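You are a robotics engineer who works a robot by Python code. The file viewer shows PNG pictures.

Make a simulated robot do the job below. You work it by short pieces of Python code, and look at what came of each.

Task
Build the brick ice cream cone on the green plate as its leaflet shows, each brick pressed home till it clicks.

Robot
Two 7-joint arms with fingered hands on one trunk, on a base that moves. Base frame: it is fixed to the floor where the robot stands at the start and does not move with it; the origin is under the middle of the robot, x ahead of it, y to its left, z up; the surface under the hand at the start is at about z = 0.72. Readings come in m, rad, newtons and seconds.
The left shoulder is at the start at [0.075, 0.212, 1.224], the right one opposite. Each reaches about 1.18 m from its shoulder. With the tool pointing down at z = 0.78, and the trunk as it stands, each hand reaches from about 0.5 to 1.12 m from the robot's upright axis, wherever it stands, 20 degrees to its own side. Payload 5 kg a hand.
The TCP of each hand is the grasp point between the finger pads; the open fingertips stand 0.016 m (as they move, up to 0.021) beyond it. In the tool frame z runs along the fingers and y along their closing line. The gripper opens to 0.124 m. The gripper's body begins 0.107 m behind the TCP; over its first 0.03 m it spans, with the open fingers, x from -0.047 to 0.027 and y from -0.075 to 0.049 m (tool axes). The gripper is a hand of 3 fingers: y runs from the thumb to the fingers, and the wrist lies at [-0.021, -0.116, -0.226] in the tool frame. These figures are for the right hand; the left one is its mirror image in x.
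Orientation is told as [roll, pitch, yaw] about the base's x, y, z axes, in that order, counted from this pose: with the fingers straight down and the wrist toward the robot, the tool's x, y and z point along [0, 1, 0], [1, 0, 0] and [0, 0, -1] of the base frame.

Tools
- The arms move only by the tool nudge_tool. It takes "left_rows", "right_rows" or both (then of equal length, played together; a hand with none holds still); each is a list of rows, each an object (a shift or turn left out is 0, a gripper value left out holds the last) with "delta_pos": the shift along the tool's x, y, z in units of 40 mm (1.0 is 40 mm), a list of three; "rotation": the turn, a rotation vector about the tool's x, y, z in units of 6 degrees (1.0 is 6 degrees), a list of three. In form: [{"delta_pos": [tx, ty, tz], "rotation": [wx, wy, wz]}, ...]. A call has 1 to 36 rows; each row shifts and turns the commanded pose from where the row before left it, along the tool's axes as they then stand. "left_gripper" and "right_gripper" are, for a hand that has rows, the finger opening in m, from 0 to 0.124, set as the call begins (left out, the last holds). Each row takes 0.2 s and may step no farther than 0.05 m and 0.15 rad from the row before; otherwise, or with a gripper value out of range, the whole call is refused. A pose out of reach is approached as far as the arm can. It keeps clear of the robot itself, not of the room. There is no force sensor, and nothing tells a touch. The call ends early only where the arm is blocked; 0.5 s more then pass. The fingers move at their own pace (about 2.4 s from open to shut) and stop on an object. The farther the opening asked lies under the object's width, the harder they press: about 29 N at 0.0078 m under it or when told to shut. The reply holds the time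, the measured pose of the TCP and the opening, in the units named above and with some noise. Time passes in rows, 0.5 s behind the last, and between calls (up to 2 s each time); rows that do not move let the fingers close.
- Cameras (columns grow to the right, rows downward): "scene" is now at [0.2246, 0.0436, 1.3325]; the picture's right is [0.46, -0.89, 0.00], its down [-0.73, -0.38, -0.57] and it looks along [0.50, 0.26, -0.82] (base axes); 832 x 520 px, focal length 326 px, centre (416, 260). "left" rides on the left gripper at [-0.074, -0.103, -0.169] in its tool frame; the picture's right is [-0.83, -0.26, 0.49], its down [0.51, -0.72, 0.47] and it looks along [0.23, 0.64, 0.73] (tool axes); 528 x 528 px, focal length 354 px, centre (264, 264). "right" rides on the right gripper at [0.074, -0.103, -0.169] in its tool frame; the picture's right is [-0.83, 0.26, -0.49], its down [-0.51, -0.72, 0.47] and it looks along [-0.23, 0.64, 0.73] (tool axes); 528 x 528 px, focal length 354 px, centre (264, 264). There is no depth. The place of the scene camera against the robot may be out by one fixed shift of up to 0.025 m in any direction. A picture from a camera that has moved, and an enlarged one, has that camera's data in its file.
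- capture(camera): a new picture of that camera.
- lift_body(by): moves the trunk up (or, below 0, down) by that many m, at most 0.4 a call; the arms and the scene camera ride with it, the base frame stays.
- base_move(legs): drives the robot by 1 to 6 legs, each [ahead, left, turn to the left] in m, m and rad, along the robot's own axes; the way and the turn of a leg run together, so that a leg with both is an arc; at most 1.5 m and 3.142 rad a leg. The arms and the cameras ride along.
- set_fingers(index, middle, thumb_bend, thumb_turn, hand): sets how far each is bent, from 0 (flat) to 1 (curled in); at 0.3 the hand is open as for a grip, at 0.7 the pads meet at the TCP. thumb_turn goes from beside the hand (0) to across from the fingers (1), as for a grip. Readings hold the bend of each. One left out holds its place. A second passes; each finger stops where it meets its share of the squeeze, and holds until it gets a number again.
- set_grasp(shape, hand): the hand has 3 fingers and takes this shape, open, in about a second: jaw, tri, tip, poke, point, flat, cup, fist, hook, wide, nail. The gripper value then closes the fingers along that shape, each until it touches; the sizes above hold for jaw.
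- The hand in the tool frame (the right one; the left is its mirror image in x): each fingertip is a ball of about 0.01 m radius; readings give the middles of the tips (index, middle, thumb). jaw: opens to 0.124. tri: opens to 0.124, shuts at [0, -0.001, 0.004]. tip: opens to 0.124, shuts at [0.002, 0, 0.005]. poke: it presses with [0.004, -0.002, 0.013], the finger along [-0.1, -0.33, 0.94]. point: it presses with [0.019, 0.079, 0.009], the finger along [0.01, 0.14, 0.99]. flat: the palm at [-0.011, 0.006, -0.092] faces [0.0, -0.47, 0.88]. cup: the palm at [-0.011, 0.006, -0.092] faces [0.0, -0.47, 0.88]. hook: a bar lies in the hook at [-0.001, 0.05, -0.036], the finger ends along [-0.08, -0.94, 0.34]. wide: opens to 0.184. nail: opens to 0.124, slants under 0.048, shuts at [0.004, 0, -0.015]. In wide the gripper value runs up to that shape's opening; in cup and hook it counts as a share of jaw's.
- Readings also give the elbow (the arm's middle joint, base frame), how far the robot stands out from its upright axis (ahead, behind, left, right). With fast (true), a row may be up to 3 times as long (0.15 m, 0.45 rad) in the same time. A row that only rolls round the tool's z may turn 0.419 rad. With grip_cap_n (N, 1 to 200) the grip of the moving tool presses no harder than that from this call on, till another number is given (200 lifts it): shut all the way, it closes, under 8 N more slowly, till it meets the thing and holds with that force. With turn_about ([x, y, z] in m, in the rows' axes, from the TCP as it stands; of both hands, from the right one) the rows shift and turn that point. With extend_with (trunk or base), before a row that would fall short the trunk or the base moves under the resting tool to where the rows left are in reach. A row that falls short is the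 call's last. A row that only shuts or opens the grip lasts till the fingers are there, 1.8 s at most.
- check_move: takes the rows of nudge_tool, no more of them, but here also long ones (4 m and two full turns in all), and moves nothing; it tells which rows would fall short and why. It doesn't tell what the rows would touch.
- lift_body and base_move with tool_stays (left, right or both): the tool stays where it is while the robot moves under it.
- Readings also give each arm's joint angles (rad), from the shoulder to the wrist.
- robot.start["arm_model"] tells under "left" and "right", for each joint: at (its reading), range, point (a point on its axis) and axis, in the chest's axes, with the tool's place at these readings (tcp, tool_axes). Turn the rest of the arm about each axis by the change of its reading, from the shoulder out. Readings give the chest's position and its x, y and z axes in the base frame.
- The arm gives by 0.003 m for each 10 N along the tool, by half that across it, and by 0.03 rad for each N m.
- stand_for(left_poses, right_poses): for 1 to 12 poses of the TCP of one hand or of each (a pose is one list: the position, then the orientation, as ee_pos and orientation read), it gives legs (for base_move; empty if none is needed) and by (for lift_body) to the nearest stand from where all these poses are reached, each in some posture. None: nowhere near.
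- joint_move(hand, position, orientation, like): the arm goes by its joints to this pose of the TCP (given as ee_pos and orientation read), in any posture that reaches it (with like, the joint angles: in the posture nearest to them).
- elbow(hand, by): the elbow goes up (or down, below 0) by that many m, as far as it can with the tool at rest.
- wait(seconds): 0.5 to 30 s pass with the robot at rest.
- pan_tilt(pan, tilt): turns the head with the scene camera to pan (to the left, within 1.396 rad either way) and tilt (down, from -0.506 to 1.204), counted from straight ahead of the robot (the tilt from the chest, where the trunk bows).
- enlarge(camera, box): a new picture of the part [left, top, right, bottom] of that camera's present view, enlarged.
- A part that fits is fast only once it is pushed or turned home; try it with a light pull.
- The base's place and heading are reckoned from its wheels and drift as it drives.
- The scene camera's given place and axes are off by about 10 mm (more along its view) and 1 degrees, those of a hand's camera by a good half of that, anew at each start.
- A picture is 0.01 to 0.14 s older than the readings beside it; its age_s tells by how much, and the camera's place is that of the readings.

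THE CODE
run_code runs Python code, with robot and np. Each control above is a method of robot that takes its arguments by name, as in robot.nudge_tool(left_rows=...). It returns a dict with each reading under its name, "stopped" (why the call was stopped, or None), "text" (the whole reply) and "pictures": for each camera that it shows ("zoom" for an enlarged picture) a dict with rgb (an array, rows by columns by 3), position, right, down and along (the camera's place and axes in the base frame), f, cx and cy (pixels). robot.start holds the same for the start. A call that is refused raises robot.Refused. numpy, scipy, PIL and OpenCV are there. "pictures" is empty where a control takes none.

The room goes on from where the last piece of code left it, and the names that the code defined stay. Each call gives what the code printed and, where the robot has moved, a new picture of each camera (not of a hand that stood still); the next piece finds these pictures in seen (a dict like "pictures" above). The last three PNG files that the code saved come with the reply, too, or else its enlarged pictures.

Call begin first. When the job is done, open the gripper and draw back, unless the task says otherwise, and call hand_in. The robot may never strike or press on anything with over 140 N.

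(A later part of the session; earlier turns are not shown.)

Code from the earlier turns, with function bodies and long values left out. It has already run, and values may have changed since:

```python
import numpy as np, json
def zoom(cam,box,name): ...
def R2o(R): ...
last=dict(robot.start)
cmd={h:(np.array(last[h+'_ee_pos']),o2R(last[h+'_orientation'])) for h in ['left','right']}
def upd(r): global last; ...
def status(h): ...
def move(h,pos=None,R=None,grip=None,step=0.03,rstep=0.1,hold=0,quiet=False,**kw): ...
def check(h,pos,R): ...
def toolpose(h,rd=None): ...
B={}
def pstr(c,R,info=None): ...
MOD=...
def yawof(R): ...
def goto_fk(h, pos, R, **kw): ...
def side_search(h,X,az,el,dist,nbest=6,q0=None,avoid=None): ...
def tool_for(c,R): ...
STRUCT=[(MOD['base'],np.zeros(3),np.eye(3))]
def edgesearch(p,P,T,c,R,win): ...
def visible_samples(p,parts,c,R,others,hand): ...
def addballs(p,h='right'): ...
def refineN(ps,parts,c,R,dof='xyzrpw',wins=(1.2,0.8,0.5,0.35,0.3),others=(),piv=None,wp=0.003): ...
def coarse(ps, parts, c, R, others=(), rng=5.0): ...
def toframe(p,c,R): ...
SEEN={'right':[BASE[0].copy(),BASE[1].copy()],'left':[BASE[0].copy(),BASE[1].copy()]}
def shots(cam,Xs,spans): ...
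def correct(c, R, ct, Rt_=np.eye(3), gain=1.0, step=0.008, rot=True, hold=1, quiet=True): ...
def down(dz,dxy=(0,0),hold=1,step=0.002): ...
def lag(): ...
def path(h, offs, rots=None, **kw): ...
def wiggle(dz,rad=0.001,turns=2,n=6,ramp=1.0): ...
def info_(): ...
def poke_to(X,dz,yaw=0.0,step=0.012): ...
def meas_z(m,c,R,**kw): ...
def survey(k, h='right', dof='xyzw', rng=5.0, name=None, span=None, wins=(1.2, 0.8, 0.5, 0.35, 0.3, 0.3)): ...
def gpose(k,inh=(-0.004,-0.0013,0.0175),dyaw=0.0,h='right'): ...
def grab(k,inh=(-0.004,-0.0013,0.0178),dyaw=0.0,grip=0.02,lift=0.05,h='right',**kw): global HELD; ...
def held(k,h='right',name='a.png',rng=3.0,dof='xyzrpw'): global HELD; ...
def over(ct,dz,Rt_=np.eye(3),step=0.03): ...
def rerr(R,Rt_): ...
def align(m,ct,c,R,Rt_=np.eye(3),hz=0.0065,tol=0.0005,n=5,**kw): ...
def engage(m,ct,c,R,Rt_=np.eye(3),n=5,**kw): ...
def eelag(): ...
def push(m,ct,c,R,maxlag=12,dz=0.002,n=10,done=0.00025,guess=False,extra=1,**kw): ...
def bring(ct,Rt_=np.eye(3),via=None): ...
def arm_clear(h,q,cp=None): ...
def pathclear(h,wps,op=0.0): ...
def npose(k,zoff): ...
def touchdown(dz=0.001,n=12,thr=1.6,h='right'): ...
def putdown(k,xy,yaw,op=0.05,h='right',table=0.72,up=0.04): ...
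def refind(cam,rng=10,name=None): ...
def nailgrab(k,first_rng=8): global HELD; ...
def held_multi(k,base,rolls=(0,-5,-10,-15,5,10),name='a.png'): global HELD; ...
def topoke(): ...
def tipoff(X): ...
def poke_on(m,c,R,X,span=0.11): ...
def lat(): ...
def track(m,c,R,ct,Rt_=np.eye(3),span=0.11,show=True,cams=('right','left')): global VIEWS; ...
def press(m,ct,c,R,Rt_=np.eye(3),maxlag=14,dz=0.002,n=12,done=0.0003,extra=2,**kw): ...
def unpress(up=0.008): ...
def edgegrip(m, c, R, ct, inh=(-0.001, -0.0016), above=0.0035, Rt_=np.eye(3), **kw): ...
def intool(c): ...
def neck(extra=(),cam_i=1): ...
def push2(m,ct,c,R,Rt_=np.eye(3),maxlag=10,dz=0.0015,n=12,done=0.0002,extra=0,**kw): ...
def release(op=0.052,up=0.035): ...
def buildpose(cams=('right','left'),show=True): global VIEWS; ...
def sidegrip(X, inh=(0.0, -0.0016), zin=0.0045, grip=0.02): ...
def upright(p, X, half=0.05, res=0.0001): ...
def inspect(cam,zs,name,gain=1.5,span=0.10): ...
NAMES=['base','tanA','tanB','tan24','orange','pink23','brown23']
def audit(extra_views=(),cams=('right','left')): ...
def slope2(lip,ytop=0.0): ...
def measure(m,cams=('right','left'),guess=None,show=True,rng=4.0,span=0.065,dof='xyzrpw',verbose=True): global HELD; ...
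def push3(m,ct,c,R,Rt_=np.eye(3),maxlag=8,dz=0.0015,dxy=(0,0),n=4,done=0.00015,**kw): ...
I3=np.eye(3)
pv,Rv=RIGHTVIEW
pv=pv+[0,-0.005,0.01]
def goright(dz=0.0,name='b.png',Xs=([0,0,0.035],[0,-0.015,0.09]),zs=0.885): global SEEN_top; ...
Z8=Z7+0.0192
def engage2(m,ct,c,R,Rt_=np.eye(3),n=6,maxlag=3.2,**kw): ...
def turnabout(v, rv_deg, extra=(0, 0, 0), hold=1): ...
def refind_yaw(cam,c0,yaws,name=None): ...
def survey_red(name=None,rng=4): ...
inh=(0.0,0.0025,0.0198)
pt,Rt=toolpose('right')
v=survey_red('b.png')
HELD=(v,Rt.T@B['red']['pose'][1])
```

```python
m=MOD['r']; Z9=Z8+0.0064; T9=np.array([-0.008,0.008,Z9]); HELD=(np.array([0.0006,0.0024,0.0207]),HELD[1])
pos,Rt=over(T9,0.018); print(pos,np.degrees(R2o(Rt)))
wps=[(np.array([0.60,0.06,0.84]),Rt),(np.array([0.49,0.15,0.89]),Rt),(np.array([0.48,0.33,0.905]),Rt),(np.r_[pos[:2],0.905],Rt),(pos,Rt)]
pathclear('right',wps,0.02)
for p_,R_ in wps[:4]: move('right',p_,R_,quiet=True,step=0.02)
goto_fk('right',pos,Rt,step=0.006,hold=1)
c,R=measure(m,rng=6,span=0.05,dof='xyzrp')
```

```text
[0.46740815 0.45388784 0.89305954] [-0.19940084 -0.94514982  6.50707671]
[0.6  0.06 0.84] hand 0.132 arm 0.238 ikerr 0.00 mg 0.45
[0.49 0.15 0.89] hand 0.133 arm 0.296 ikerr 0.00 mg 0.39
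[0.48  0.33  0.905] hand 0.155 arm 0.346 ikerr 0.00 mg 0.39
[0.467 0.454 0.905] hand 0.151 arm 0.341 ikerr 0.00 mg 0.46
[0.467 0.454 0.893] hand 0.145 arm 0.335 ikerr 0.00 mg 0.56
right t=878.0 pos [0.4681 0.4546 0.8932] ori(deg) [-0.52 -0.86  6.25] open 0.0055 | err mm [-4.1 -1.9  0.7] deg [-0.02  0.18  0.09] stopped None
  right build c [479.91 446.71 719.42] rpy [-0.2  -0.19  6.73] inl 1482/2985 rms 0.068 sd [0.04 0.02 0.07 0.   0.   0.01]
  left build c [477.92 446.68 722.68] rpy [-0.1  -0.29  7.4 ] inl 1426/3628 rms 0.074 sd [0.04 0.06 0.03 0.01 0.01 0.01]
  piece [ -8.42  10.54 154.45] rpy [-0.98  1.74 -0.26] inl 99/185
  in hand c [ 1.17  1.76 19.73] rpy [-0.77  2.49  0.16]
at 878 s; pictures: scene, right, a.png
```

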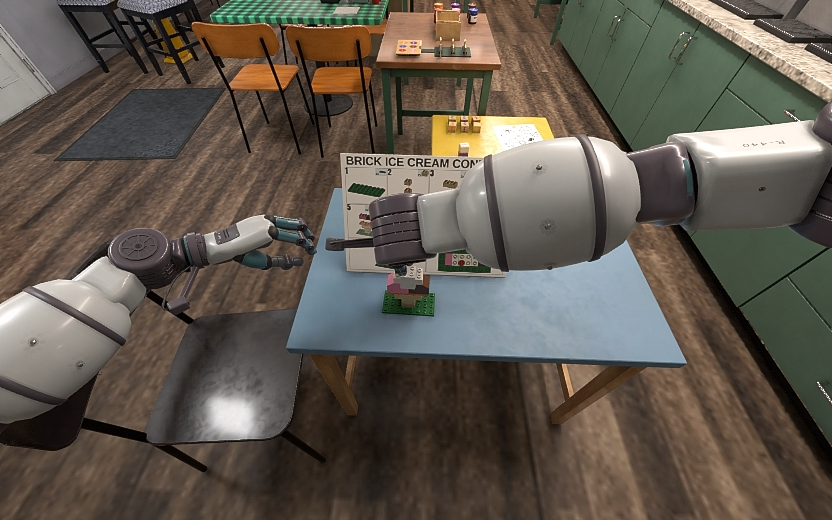

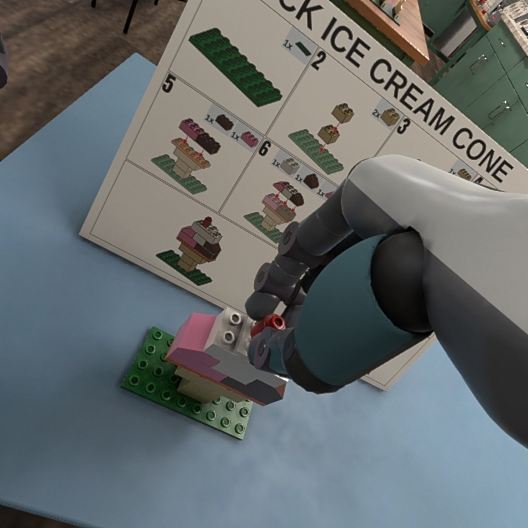

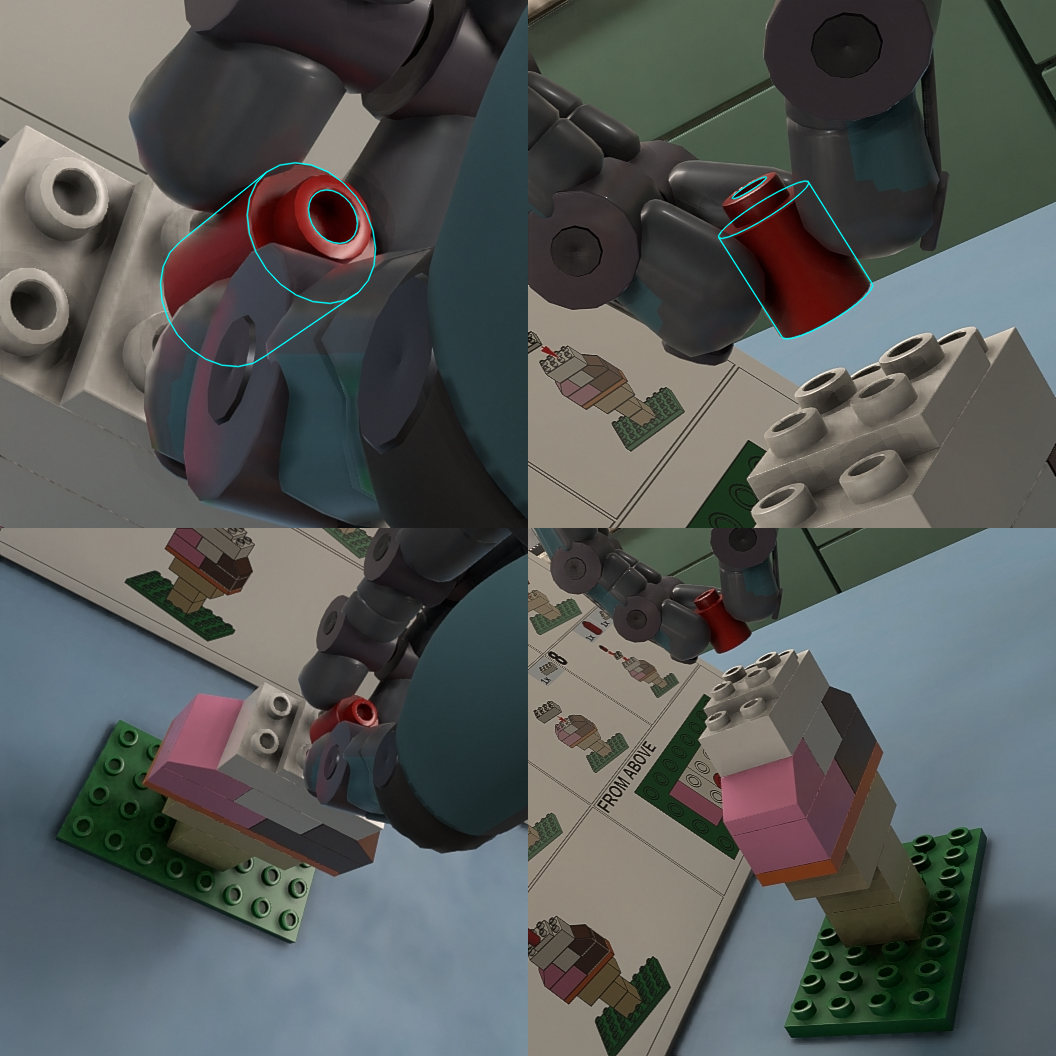

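```python
kw=dict(span=0.05,dof='xyzrp')
c,R=align(m,T9,c,R,hz=0.006,tol=0.0005,n=5,**kw); print((c-T9)*1000,rerr(R,I3),lat())
c,R=engage2(m,T9,c,R,n=4,**kw); print((c-T9)*1000,rerr(R,I3),lat())
```

```text
piece [ -6.61   6.76 144.81] rpy [ 0.06 -0.78  0.09] inl 93/189
  piece [ -8.17   8.33 139.7 ] rpy [0.31 1.94 0.15] inl 96/197
  piece [ -7.95   8.64 140.86] rpy [-0.15  0.38  0.13] inl 104/197
  piece [ -7.85   7.67 140.63] rpy [-0.12  0.47  0.13] inl 108/198
[ 0.1533557  -0.33167052  6.03489107] [-0.11961926  0.47447953  0.13207409] [-3.  -2.9  2. ]
  piece [ -8.8    7.46 140.01] rpy [-0.19  0.51  0.13] inl 99/198
     lag [-4.7 -3.6  1.7]
  piece [ -7.88   8.33 139.65] rpy [-0.06  0.46  0.11] inl 96/198
     lag [-4.1 -2.7  1.2]
  piece [ -7.97   8.32 138.39] rpy [0.05 0.6  0.13] inl 96/198
     lag [-3.8 -2.4  1. ]
  piece [ -8.29   8.2  137.83] rpy [0.76 0.34 0.18] inl 109/197
     lag [-3.2 -2.9  1.5]
[-0.28817328  0.20411961  3.23253466] [0.76295482 0.33864674 0.18098966] [-3.2 -2.9  1.5]
at 883 s; pictures: scene, right, a.png
```

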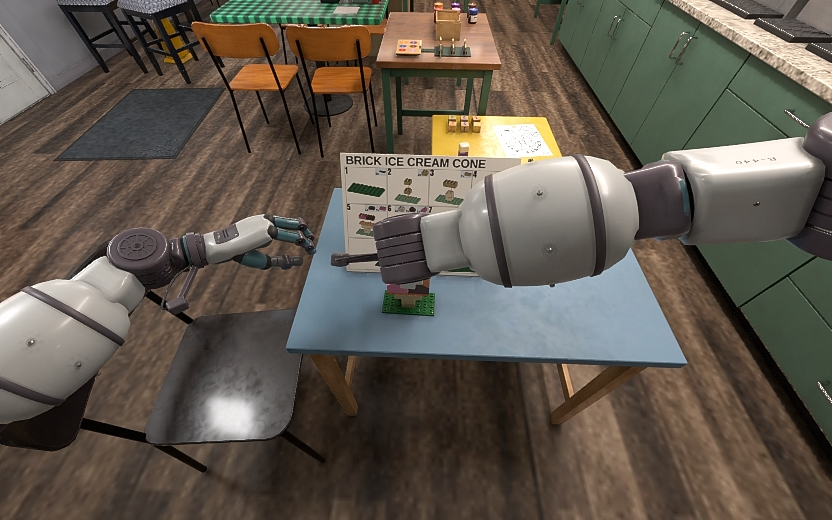

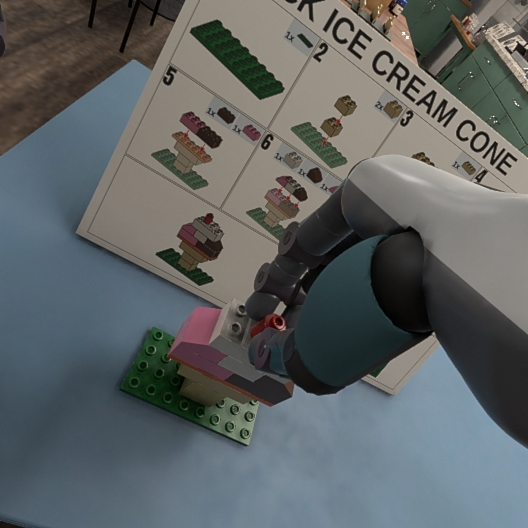

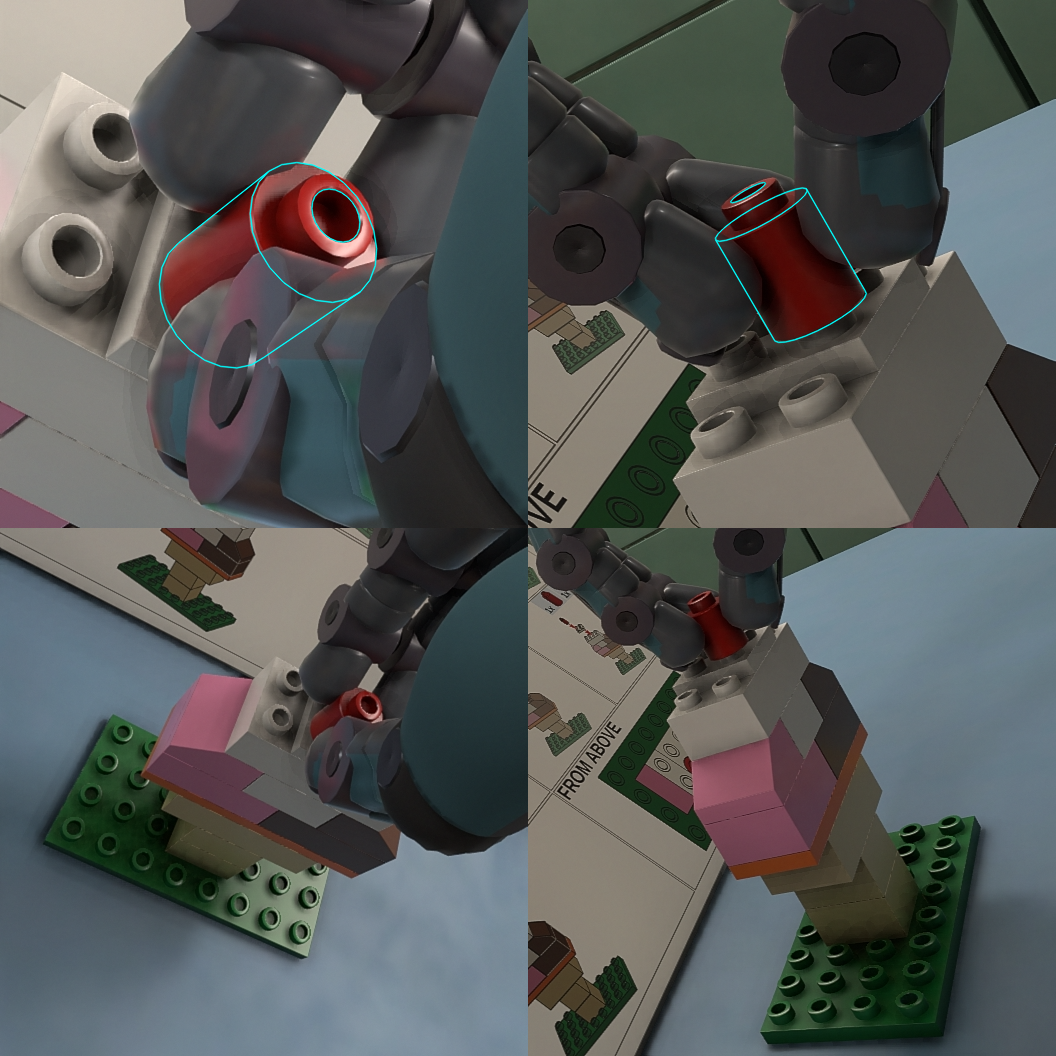

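```python
for i in range(7):
    if eelag()>5: print('lag limit'); break
    down(0.0009); c,R=measure(m,verbose=False,**kw); print('    d',((c-T9)*1000).round(2),'lag',lat(),'in tool',(HELD[0]*1000).round(1))
    if c[2]-T9[2]<0.0002: break
```

```text
piece [ -8.26   8.19 137.66] rpy [0.4  0.13 0.1 ] inl 105/198
    d [-0.26  0.19  3.06] lag [-3.2 -2.8  2.1] in tool [ 1.4  1.4 19.3]
  piece [ -8.3    8.23 136.85] rpy [ 0.13 -0.16  0.13] inl 103/195
    d [-0.3   0.23  2.25] lag [-3.3 -2.4  1.9] in tool [ 1.3  1.5 19.2]
  piece [ -8.33   8.21 135.79] rpy [-0.08 -0.32  0.14] inl 105/195
    d [-0.33  0.21  1.19] lag [-4.  -2.2  1.7] in tool [ 1.2  1.6 19.2]
  piece [ -8.38   8.22 134.72] rpy [-0.12 -0.27  0.11] inl 97/195
    d [-0.38  0.22  0.12] lag [-4.2 -2.7  2.1] in tool [ 1.2  1.5 19.1]
at 885 s; pictures: scene, right, a.png
```

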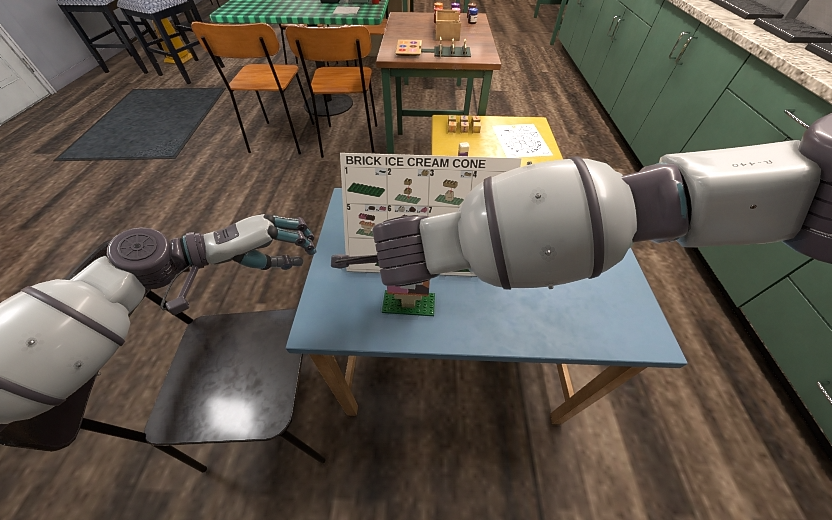

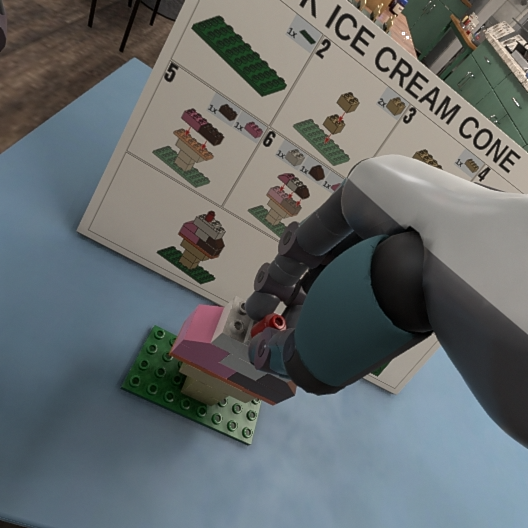

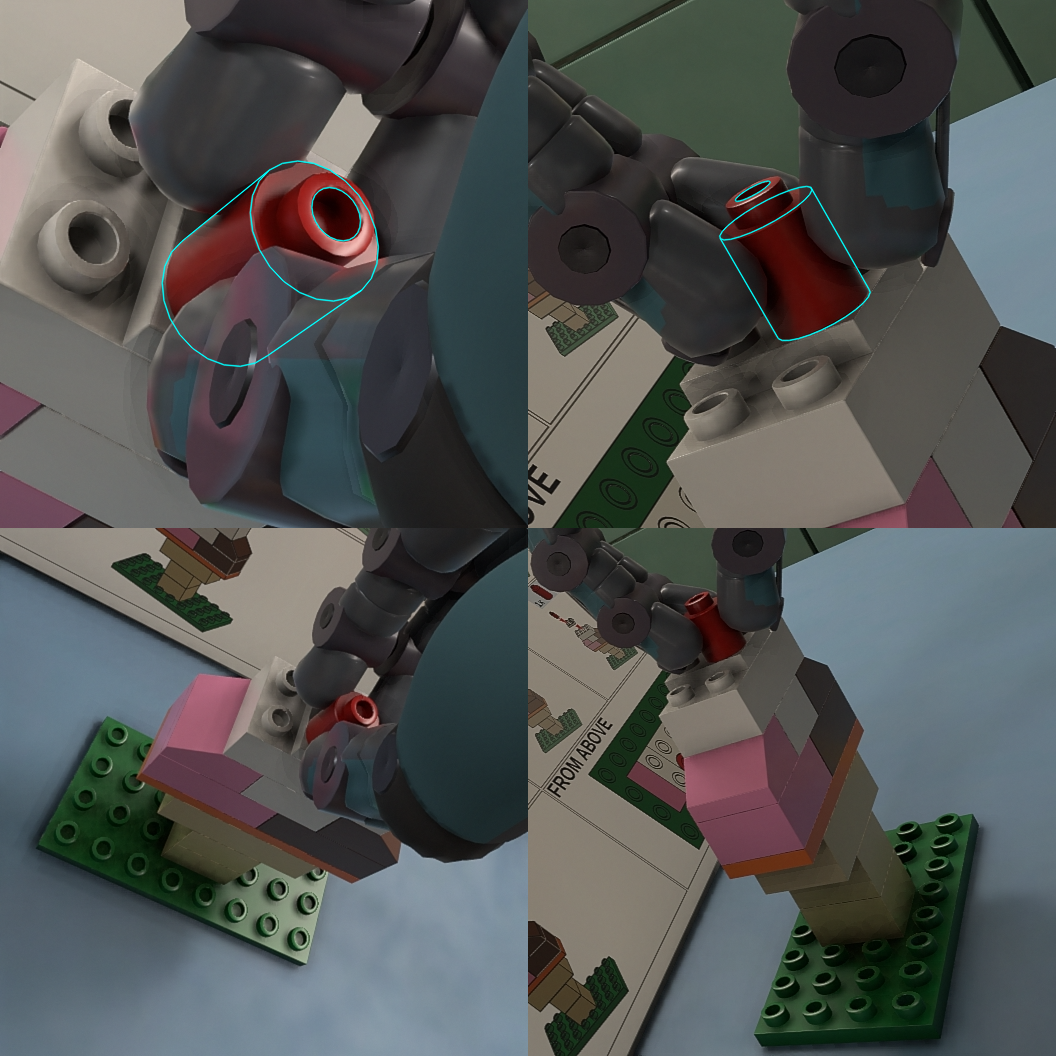

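```python
for i in range(3):
    if eelag()>4.2: print('lag limit'); break
    down(0.0008); c,R=measure(m,verbose=False,**kw); print('    d',((c-T9)*1000).round(2),'lag',lat(),'in tool',(HELD[0]*1000).round(1),last['right_fingertips']); neck([(m,c,R)])
```

```text
piece [ -8.29   8.19 134.64] rpy [0.13 0.15 0.15] inl 96/198
    d [-0.29  0.19  0.04] lag [-4.2 -2.7  2.6] in tool [ 1.2  1.5 19. ] [[0.0115, 0.0113, 0.005], [-0.0115, 0.0107, 0.0055], [0.0004, -0.0133, 0.0036]]
     neck: tilt [0.31 0.01] dz 0.34 inl 576 1001
  piece [ -7.81   7.96 134.5 ] rpy [ 0.54 -0.6   0.14] inl 100/189
    d [ 0.19 -0.04 -0.1 ] lag [-4.2 -2.7  3.4] in tool [ 0.9  2.  19.2] [[0.0115, 0.0113, 0.005], [-0.0115, 0.0107, 0.0055], [0.0004, -0.0133, 0.0036]]
     neck: tilt [0.26 0.  ] dz 0.38 inl 570 1002
  piece [ -8.35   8.22 134.6 ] rpy [0.23 0.28 0.12] inl 105/197
    d [-0.35  0.22 -0.  ] lag [-4.3 -2.7  4. ] in tool [ 1.2  1.5 18.9] [[0.0115, 0.0113, 0.005], [-0.0115, 0.0107, 0.0055], [0.0004, -0.0133, 0.0036]]
     neck: tilt [ 0.29 -0.01] dz 0.36 inl 533 986
at 887 s; pictures: scene, a.png
```

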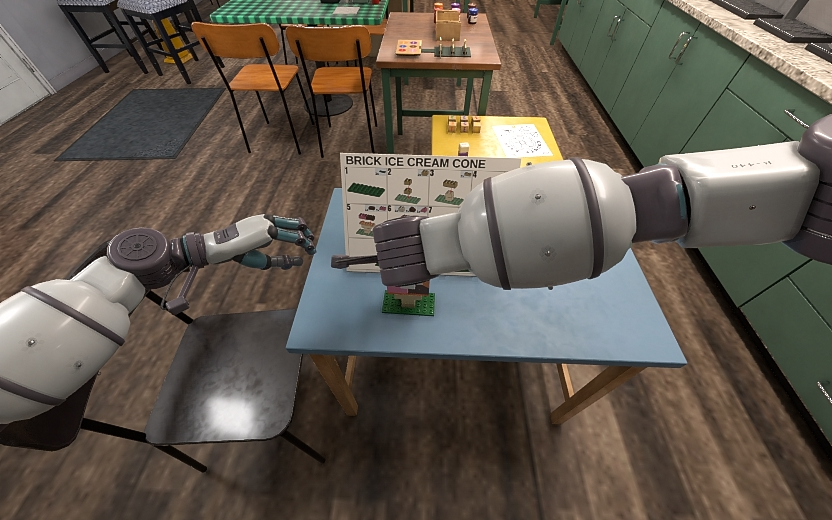

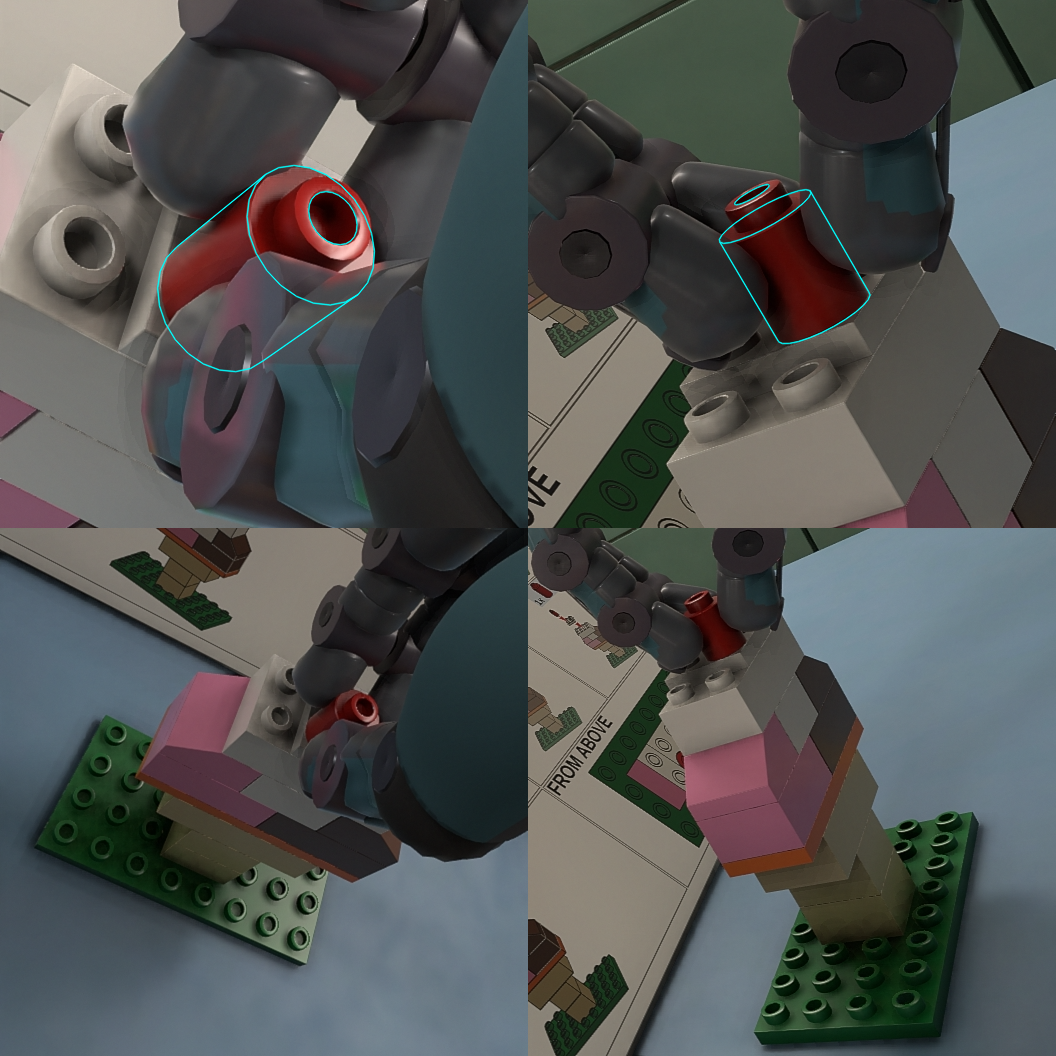

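```python
down(-0.0022); move('right',grip=0.013,hold=4,quiet=True); print(last['right_fingertips']); down(-0.005,step=0.002); move('right',grip=0.03,hold=3,quiet=True); down(-0.033,step=0.008)
move('right',hold=1,grip_cap_n=200); STRUCT.append((m,T9,I3)); NAMES.append('red'); refind('right'); refind('left')
inspect('left',[[0,0,0.035],[0,0.005,0.12]],'c.png',span=0.11,gain=1.6)
```

```text
[[0.0131, 0.0156, 0.0049], [-0.011, 0.0138, 0.0049], [0.0008, -0.0162, 0.0029]]
right t=894.2 pos [0.4664 0.4511 0.9093] ori(deg) [ 0.23 -3.72  6.7 ] open 0.0295 | err mm [-5.1 -2.8  0.4] deg [ 0.03 -0.07  0.49] stopped None
right c [480.18 447.11 720.43] rpy [-0.16 -0.11  6.66] inl 2247/4565 rms 0.074 sd [0.05 0.02 0.07 0.   0.   0.  ]
left c [478.84 448.57 723.42] rpy [-0.02 -0.34  7.46] inl 1780/4387 rms 0.078 sd [0.04 0.06 0.03 0.01 0.   0.01]
at 894 s; pictures: scene, right, c.png
```

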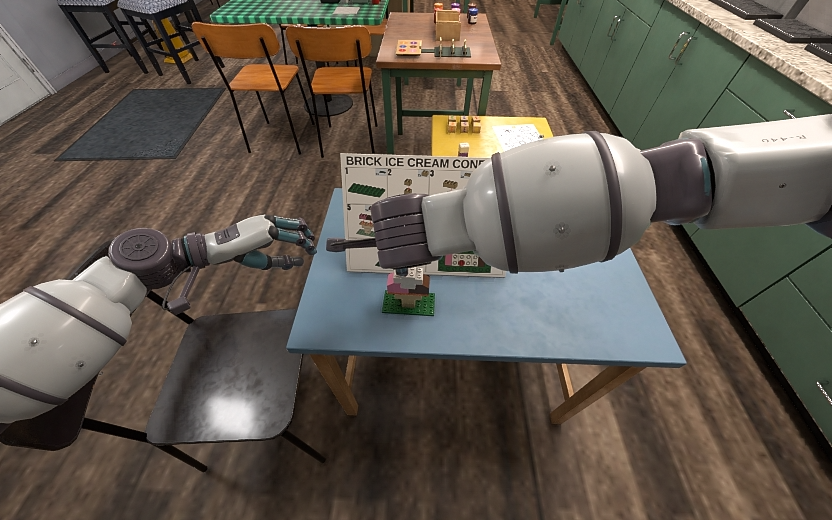

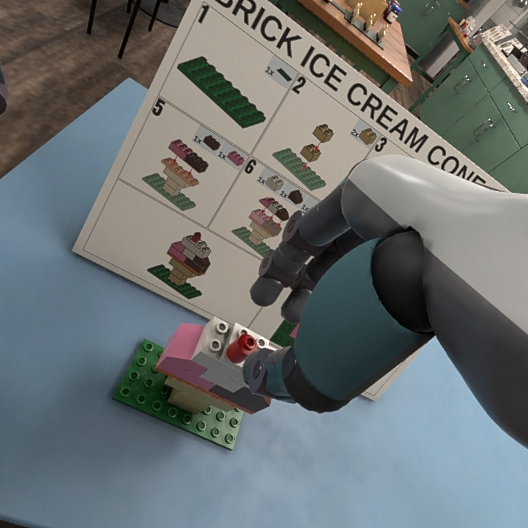

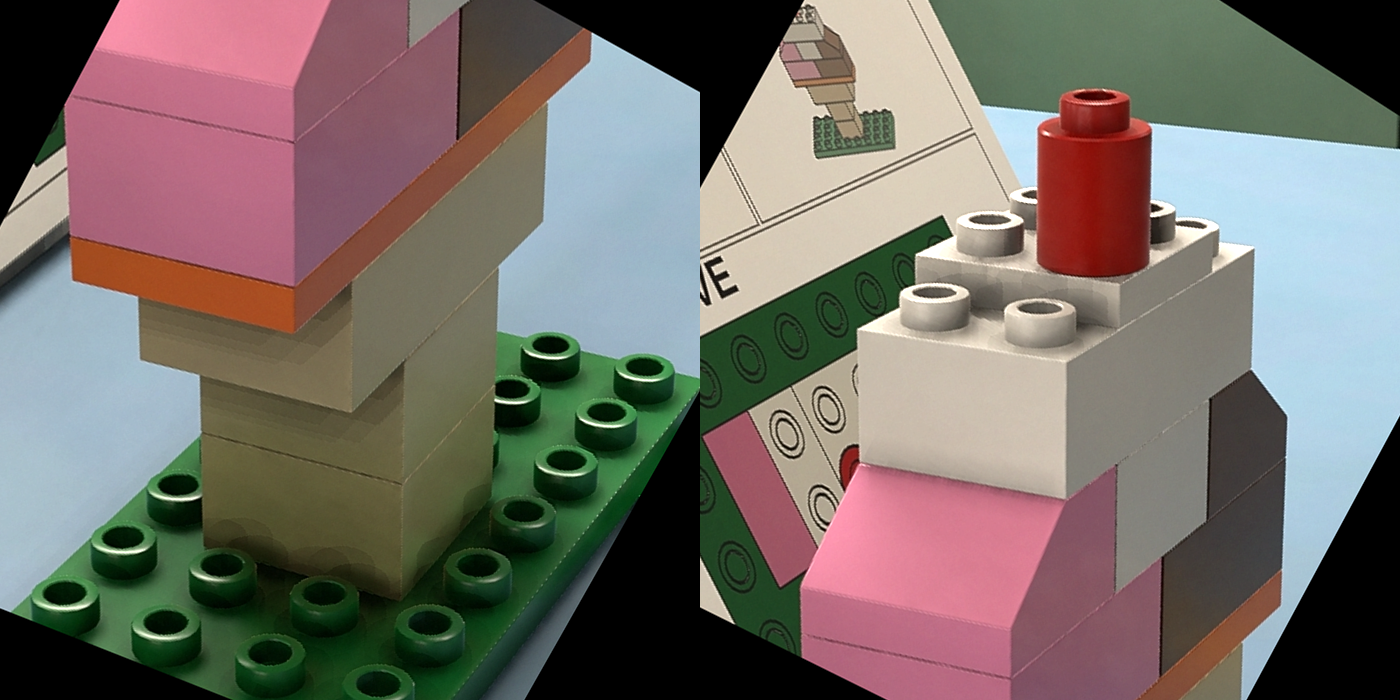

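```python
def viewsof(cam):
    c0,Rb=SEEN[cam]; Xs=[[0,y,0.006] for y in(-0.03,0.03)]+[[0,0,0.04]]+[[0,y,z] for y in(-0.025,0.025) for z in (0.075,0.11)]+[[0,0,0.14]]
    ps=shots(cam,[c0+Rb@np.array(X) for X in Xs],[0.085]*len(Xs))
    c1,R1,info=refineN(ps,STRUCT,c0,Rb,wins=(0.8,0.5,0.35,0.3)); SEEN[cam]=[c1,R1]; print(cam,pstr(c1,R1,info)); return [toframe(p,c1,R1) for p in ps]
Vtop=viewsof('right'); SEEN_top=[SEEN['right'][0].copy(),SEEN['right'][1].copy()]
move('right',np.r_[cmd['right'][0][:2],0.916],quiet=True); move('right',[0.48,0.28,0.915],quiet=True); status('right')
move('right',pv+[-0.01,0,0.06],Rv,quiet=True); move('right',pv+[0,0,0.025],Rv,quiet=True,hold=2); status('right')
refind('right'); Vr=viewsof('right'); Vl=viewsof('left')
views=Vtop+Vr+Vl
for i,(m_,ci,Ri) in enumerate(STRUCT):
    c_,R_,info=refineN(views,[(m_,np.zeros(3),np.eye(3))],ci,Ri,'xyzrp' if NAMES[i]=='red' else 'xyzrpw',others=STRUCT[:i]+STRUCT[i+1:],wins=(0.6,0.4,0.3,0.3))
    print('%-8s'%NAMES[i],'z %.2f'%(c_[2]*1000),'d',((c_-ci)*1000).round(2),'rot',rerr(R_,Ri).round(2),'inl %d/%d'%(info['inl'],info['n']))
inspect('right',[[0,0,0.035],[0,-0.005,0.118]],'b.png',span=0.11,gain=1.6)
```

```text
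right c [480.12 447.15 720.7 ] rpy [-0.17 -0.14  6.64] inl 7772/11100 rms 0.066 sd [0.02 0.01 0.04 0.   0.   0.  ]
right t=896.5 pos [0.4754 0.2764 0.9161] ori(deg) [ 0.4  -3.72  6.88] open 0.0295 | err mm [-4.6 -3.6  1.1] deg [ 0.2  -0.05  0.68] stopped None
right t=900.1 pos [0.515  0.2676 0.8453] ori(deg) [ -9.74 -40.39  50.36] open 0.0297 | err mm [-2.  -2.4  0.3] deg [ 0.43 -0.1   0.53] stopped None
right c [482.79 448.59 719.45] rpy [ 0.36 -0.37  6.49] inl 1493/3829 rms 0.073 sd [0.04 0.05 0.02 0.01 0.01 0.01]
right c [482.16 447.78 719.82] rpy [ 0.42 -0.34  6.57] inl 4950/8103 rms 0.068 sd [0.02 0.03 0.01 0.   0.   0.  ]
left c [479.56 446.24 722.41] rpy [ 0.18 -0.03  7.36] inl 2004/10505 rms 0.066 sd [0.04 0.05 0.03 0.   0.   0.01]
base     z -0.03 d [-0.02 -0.04 -0.03] rot [-0.14 -0.04 -0.01] inl 2170/4550
tanA     z 6.59 d [ 0.04 -0.05  0.09] rot [-0.22 -0.19 -0.11] inl 867/1472
tanB     z 25.72 d [-0.03 -0.04 -0.08] rot [-0.13  0.21 -0.13] inl 800/1481
tan24    z 45.03 d [ 0.03  0.1  -0.07] rot [ 0.29 -0.12  0.03] inl 1229/2420
orange   z 64.23 d [0.03 0.05 0.03] rot [0.02 0.03 0.03] inl 1957/3317
pink23   z 70.63 d [ 0.02  0.01 -0.02] rot [ 0.04 -0.02  0.03] inl 1363/2314
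brown23  z 70.70 d [0.05 0.06 0.05] rot [ 0.11 -0.23  0.06] inl 1139/2010
white22  z 89.90 d [-0.08 -0.06  0.  ] rot [-0.15  0.18 -0.24] inl 995/1577
pinkS    z 89.85 d [ 0.   -0.53 -0.05] rot [-0.93 -0.24  0.21] inl 961/2052
brownS   z 89.68 d [ 0.03  0.79 -0.22] rot [ 1.07 -0.12  0.37] inl 601/1272
white24  z 109.00 d [-0.04  0.05 -0.  ] rot [ 0.09 -0.22 -0.11] inl 1870/3757
wplate   z 128.20 d [-0.13 -0.03  0.  ] rot [-0.16  0.3  -0.13] inl 1097/2175
red      z 134.67 d [ 0.13 -0.08  0.07] rot [-0.85 -1.1  -0.  ] inl 501/1145
at 900 s; pictures: scene, right, b.png
```

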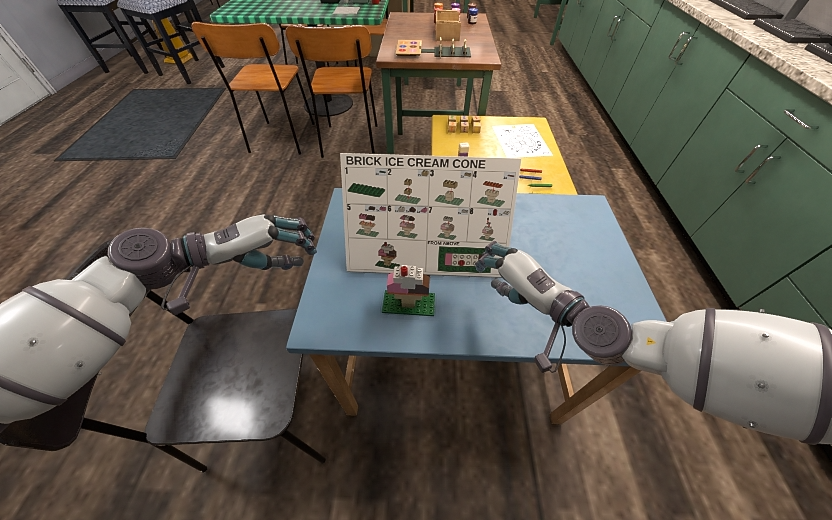

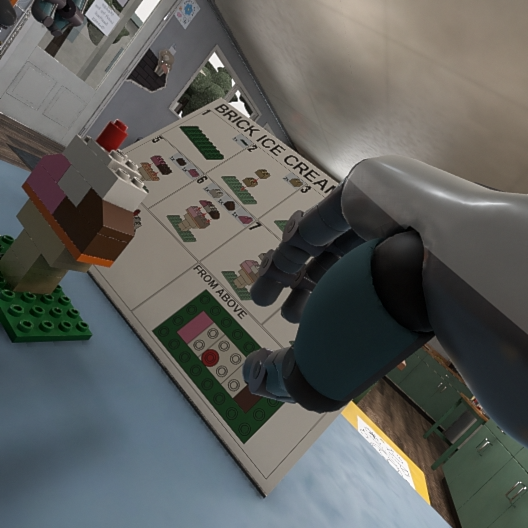

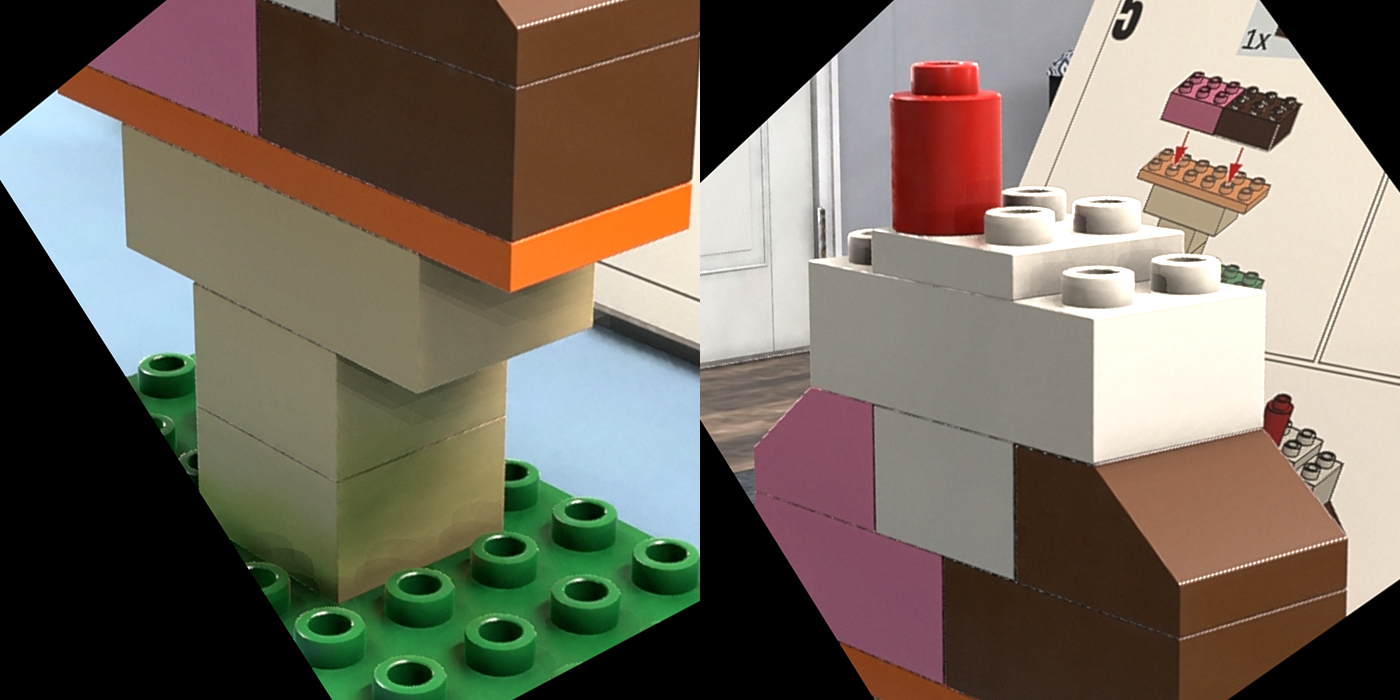

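```python
refind('left'); Vl=viewsof('left'); views=Vtop+Vr+Vl
for i,(m_,ci,Ri) in enumerate(STRUCT):
    c_,R_,info=refineN(views,[(m_,np.zeros(3),np.eye(3))],ci,Ri,'xyzrp' if NAMES[i]=='red' else 'xyzrpw',others=STRUCT[:i]+STRUCT[i+1:],wins=(0.6,0.4,0.3,0.3))
    print('%-8s'%NAMES[i],'z %.2f'%(c_[2]*1000),'d',((c_-ci)*1000).round(2),'rot',rerr(R_,Ri).round(2),'inl %d/%d'%(info['inl'],info['n']))
pr=np.array([0.44,0.13,0.92]); pl=cmd['left'][0]+[-0.06,0.02,0.05]
print(check('right',pr,Rv)[:200]); print(check('left',pl,cmd['left'][1])[:200])
move('right',pr,Rv,hold=1); move('left',pl,hold=1)
upd(robot.set_grasp(shape='jaw',hand='right')); move('right',grip=0.11,hold=4); move('left',grip=0.11,hold=10)
a=zoom('scene',[330,225,490,325],'b.png')
```

```text
left c [477.68 445.49 722.4 ] rpy [-0.02 -0.16  7.37] inl 2033/4378 rms 0.076 sd [0.04 0.06 0.03 0.01 0.01 0.01]
left c [477.6  445.54 722.41] rpy [ 0.   -0.13  7.36] inl 7034/10545 rms 0.070 sd [0.02 0.03 0.02 0.   0.   0.  ]
base     z 0.04 d [-0.04 -0.07  0.04] rot [-0.28 -0.01 -0.07] inl 3158/4573
tanA     z 6.48 d [ 0.04 -0.09 -0.02] rot [-0.42  0.08 -0.16] inl 1080/1477
tanB     z 25.69 d [-0.1   0.08 -0.11] rot [-0.06  0.43  0.09] inl 1066/1486
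tan24    z 45.00 d [ 0.08  0.03 -0.1 ] rot [ 0.1  -0.24 -0.04] inl 1632/2459
orange   z 64.22 d [0.02 0.04 0.02] rot [0.02 0.04 0.04] inl 2484/3314
pink23   z 70.64 d [ 0.03  0.02 -0.01] rot [ 0.06 -0.03  0.05] inl 2012/2287
brown23  z 70.67 d [0.05 0.04 0.02] rot [ 0.06 -0.21 -0.  ] inl 1460/2017
white22  z 89.89 d [-0.08 -0.03 -0.01] rot [-0.1   0.19 -0.17] inl 1423/1583
pinkS    z 89.88 d [-0.02 -0.49 -0.02] rot [-0.7  -0.12  0.1 ] inl 1405/2049
brownS   z 89.69 d [-0.01  0.68 -0.21] rot [0.71 0.11 0.25] inl 859/1273
white24  z 109.06 d [-0.04  0.02  0.06] rot [-0.04  0.16 -0.15] inl 2280/3759
wplate   z 128.14 d [-0.03  0.01 -0.06] rot [ 0.23 -0.05 -0.14] inl 1374/2156
red      z 134.71 d [ 0.1  -0.06  0.11] rot [-0.75 -0.94 -0.  ] inl 641/1167
every row is in reach
right fingertips at the last pose, as now bent (base frame): [[0.444, 0.153, 0.93], [0.462, 0.135, 0.934], [0.428, 0.114, 0.901]]
every row is in reach
left fingertips at the last pose, as now bent (base frame): [[0.397, 0.666, 0.954], [0.414, 0.681, 0.955], [0.383, 0.696, 0.928]]
right t=902.0 pos [0.4393 0.1279 0.9203] ori(deg) [ -9.85 -40.39  50.36] open 0.0297 | err mm [-0.7 -2.1  0.3] deg [ 0.37 -0.17  0.46] stopped None
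left t=903.3 pos [0.391  0.6872 0.9446] ori(deg) [  0.4  -40.05 -50.08] open 0.0209 | err mm [ 1.   2.2 -0.4] deg [ 0.16 -0.27  0.18] stopped None
right t=905.9 pos [0.438  0.1263 0.9215] ori(deg) [ -9.8  -40.34  50.31] open 0.1095 | err mm [-2.  -3.7  1.5] deg [ 0.36 -0.1   0.44] stopped None
left t=909.7 pos [0.3906 0.6872 0.9447] ori(deg) [  0.29 -40.05 -50.08] open 0.1092 | err mm [ 0.6  2.2 -0.3] deg [ 0.1  -0.2   0.11] stopped None
at 910 s; pictures: scene, right, left, b.png
```

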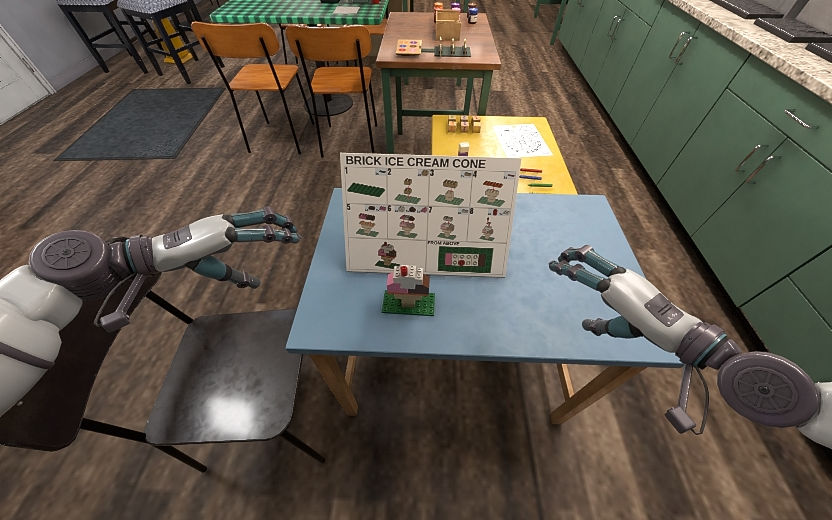

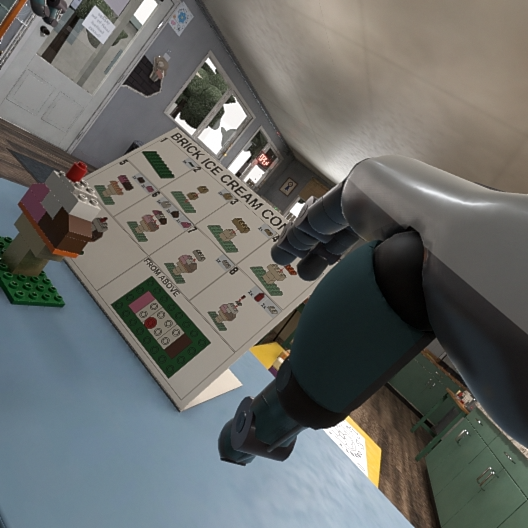

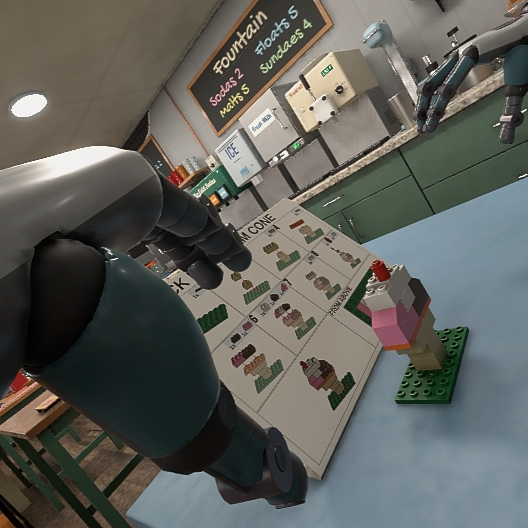

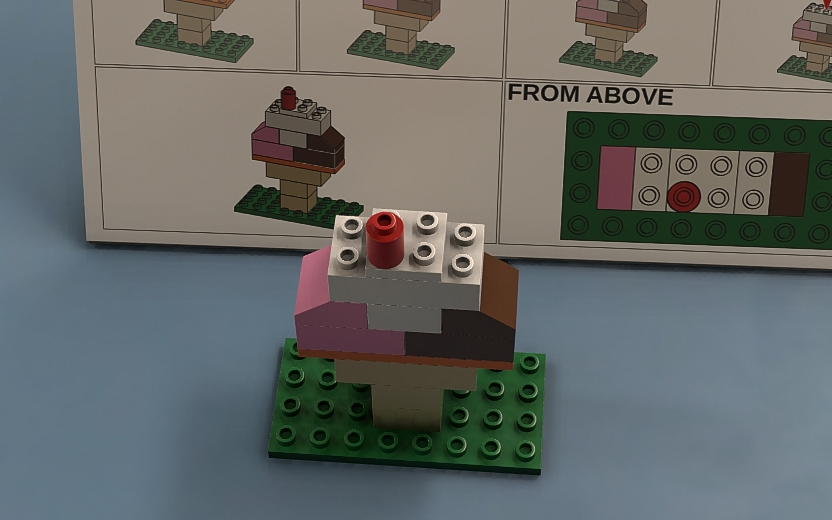

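Request:
hand_in()

```text
Handed in.
```

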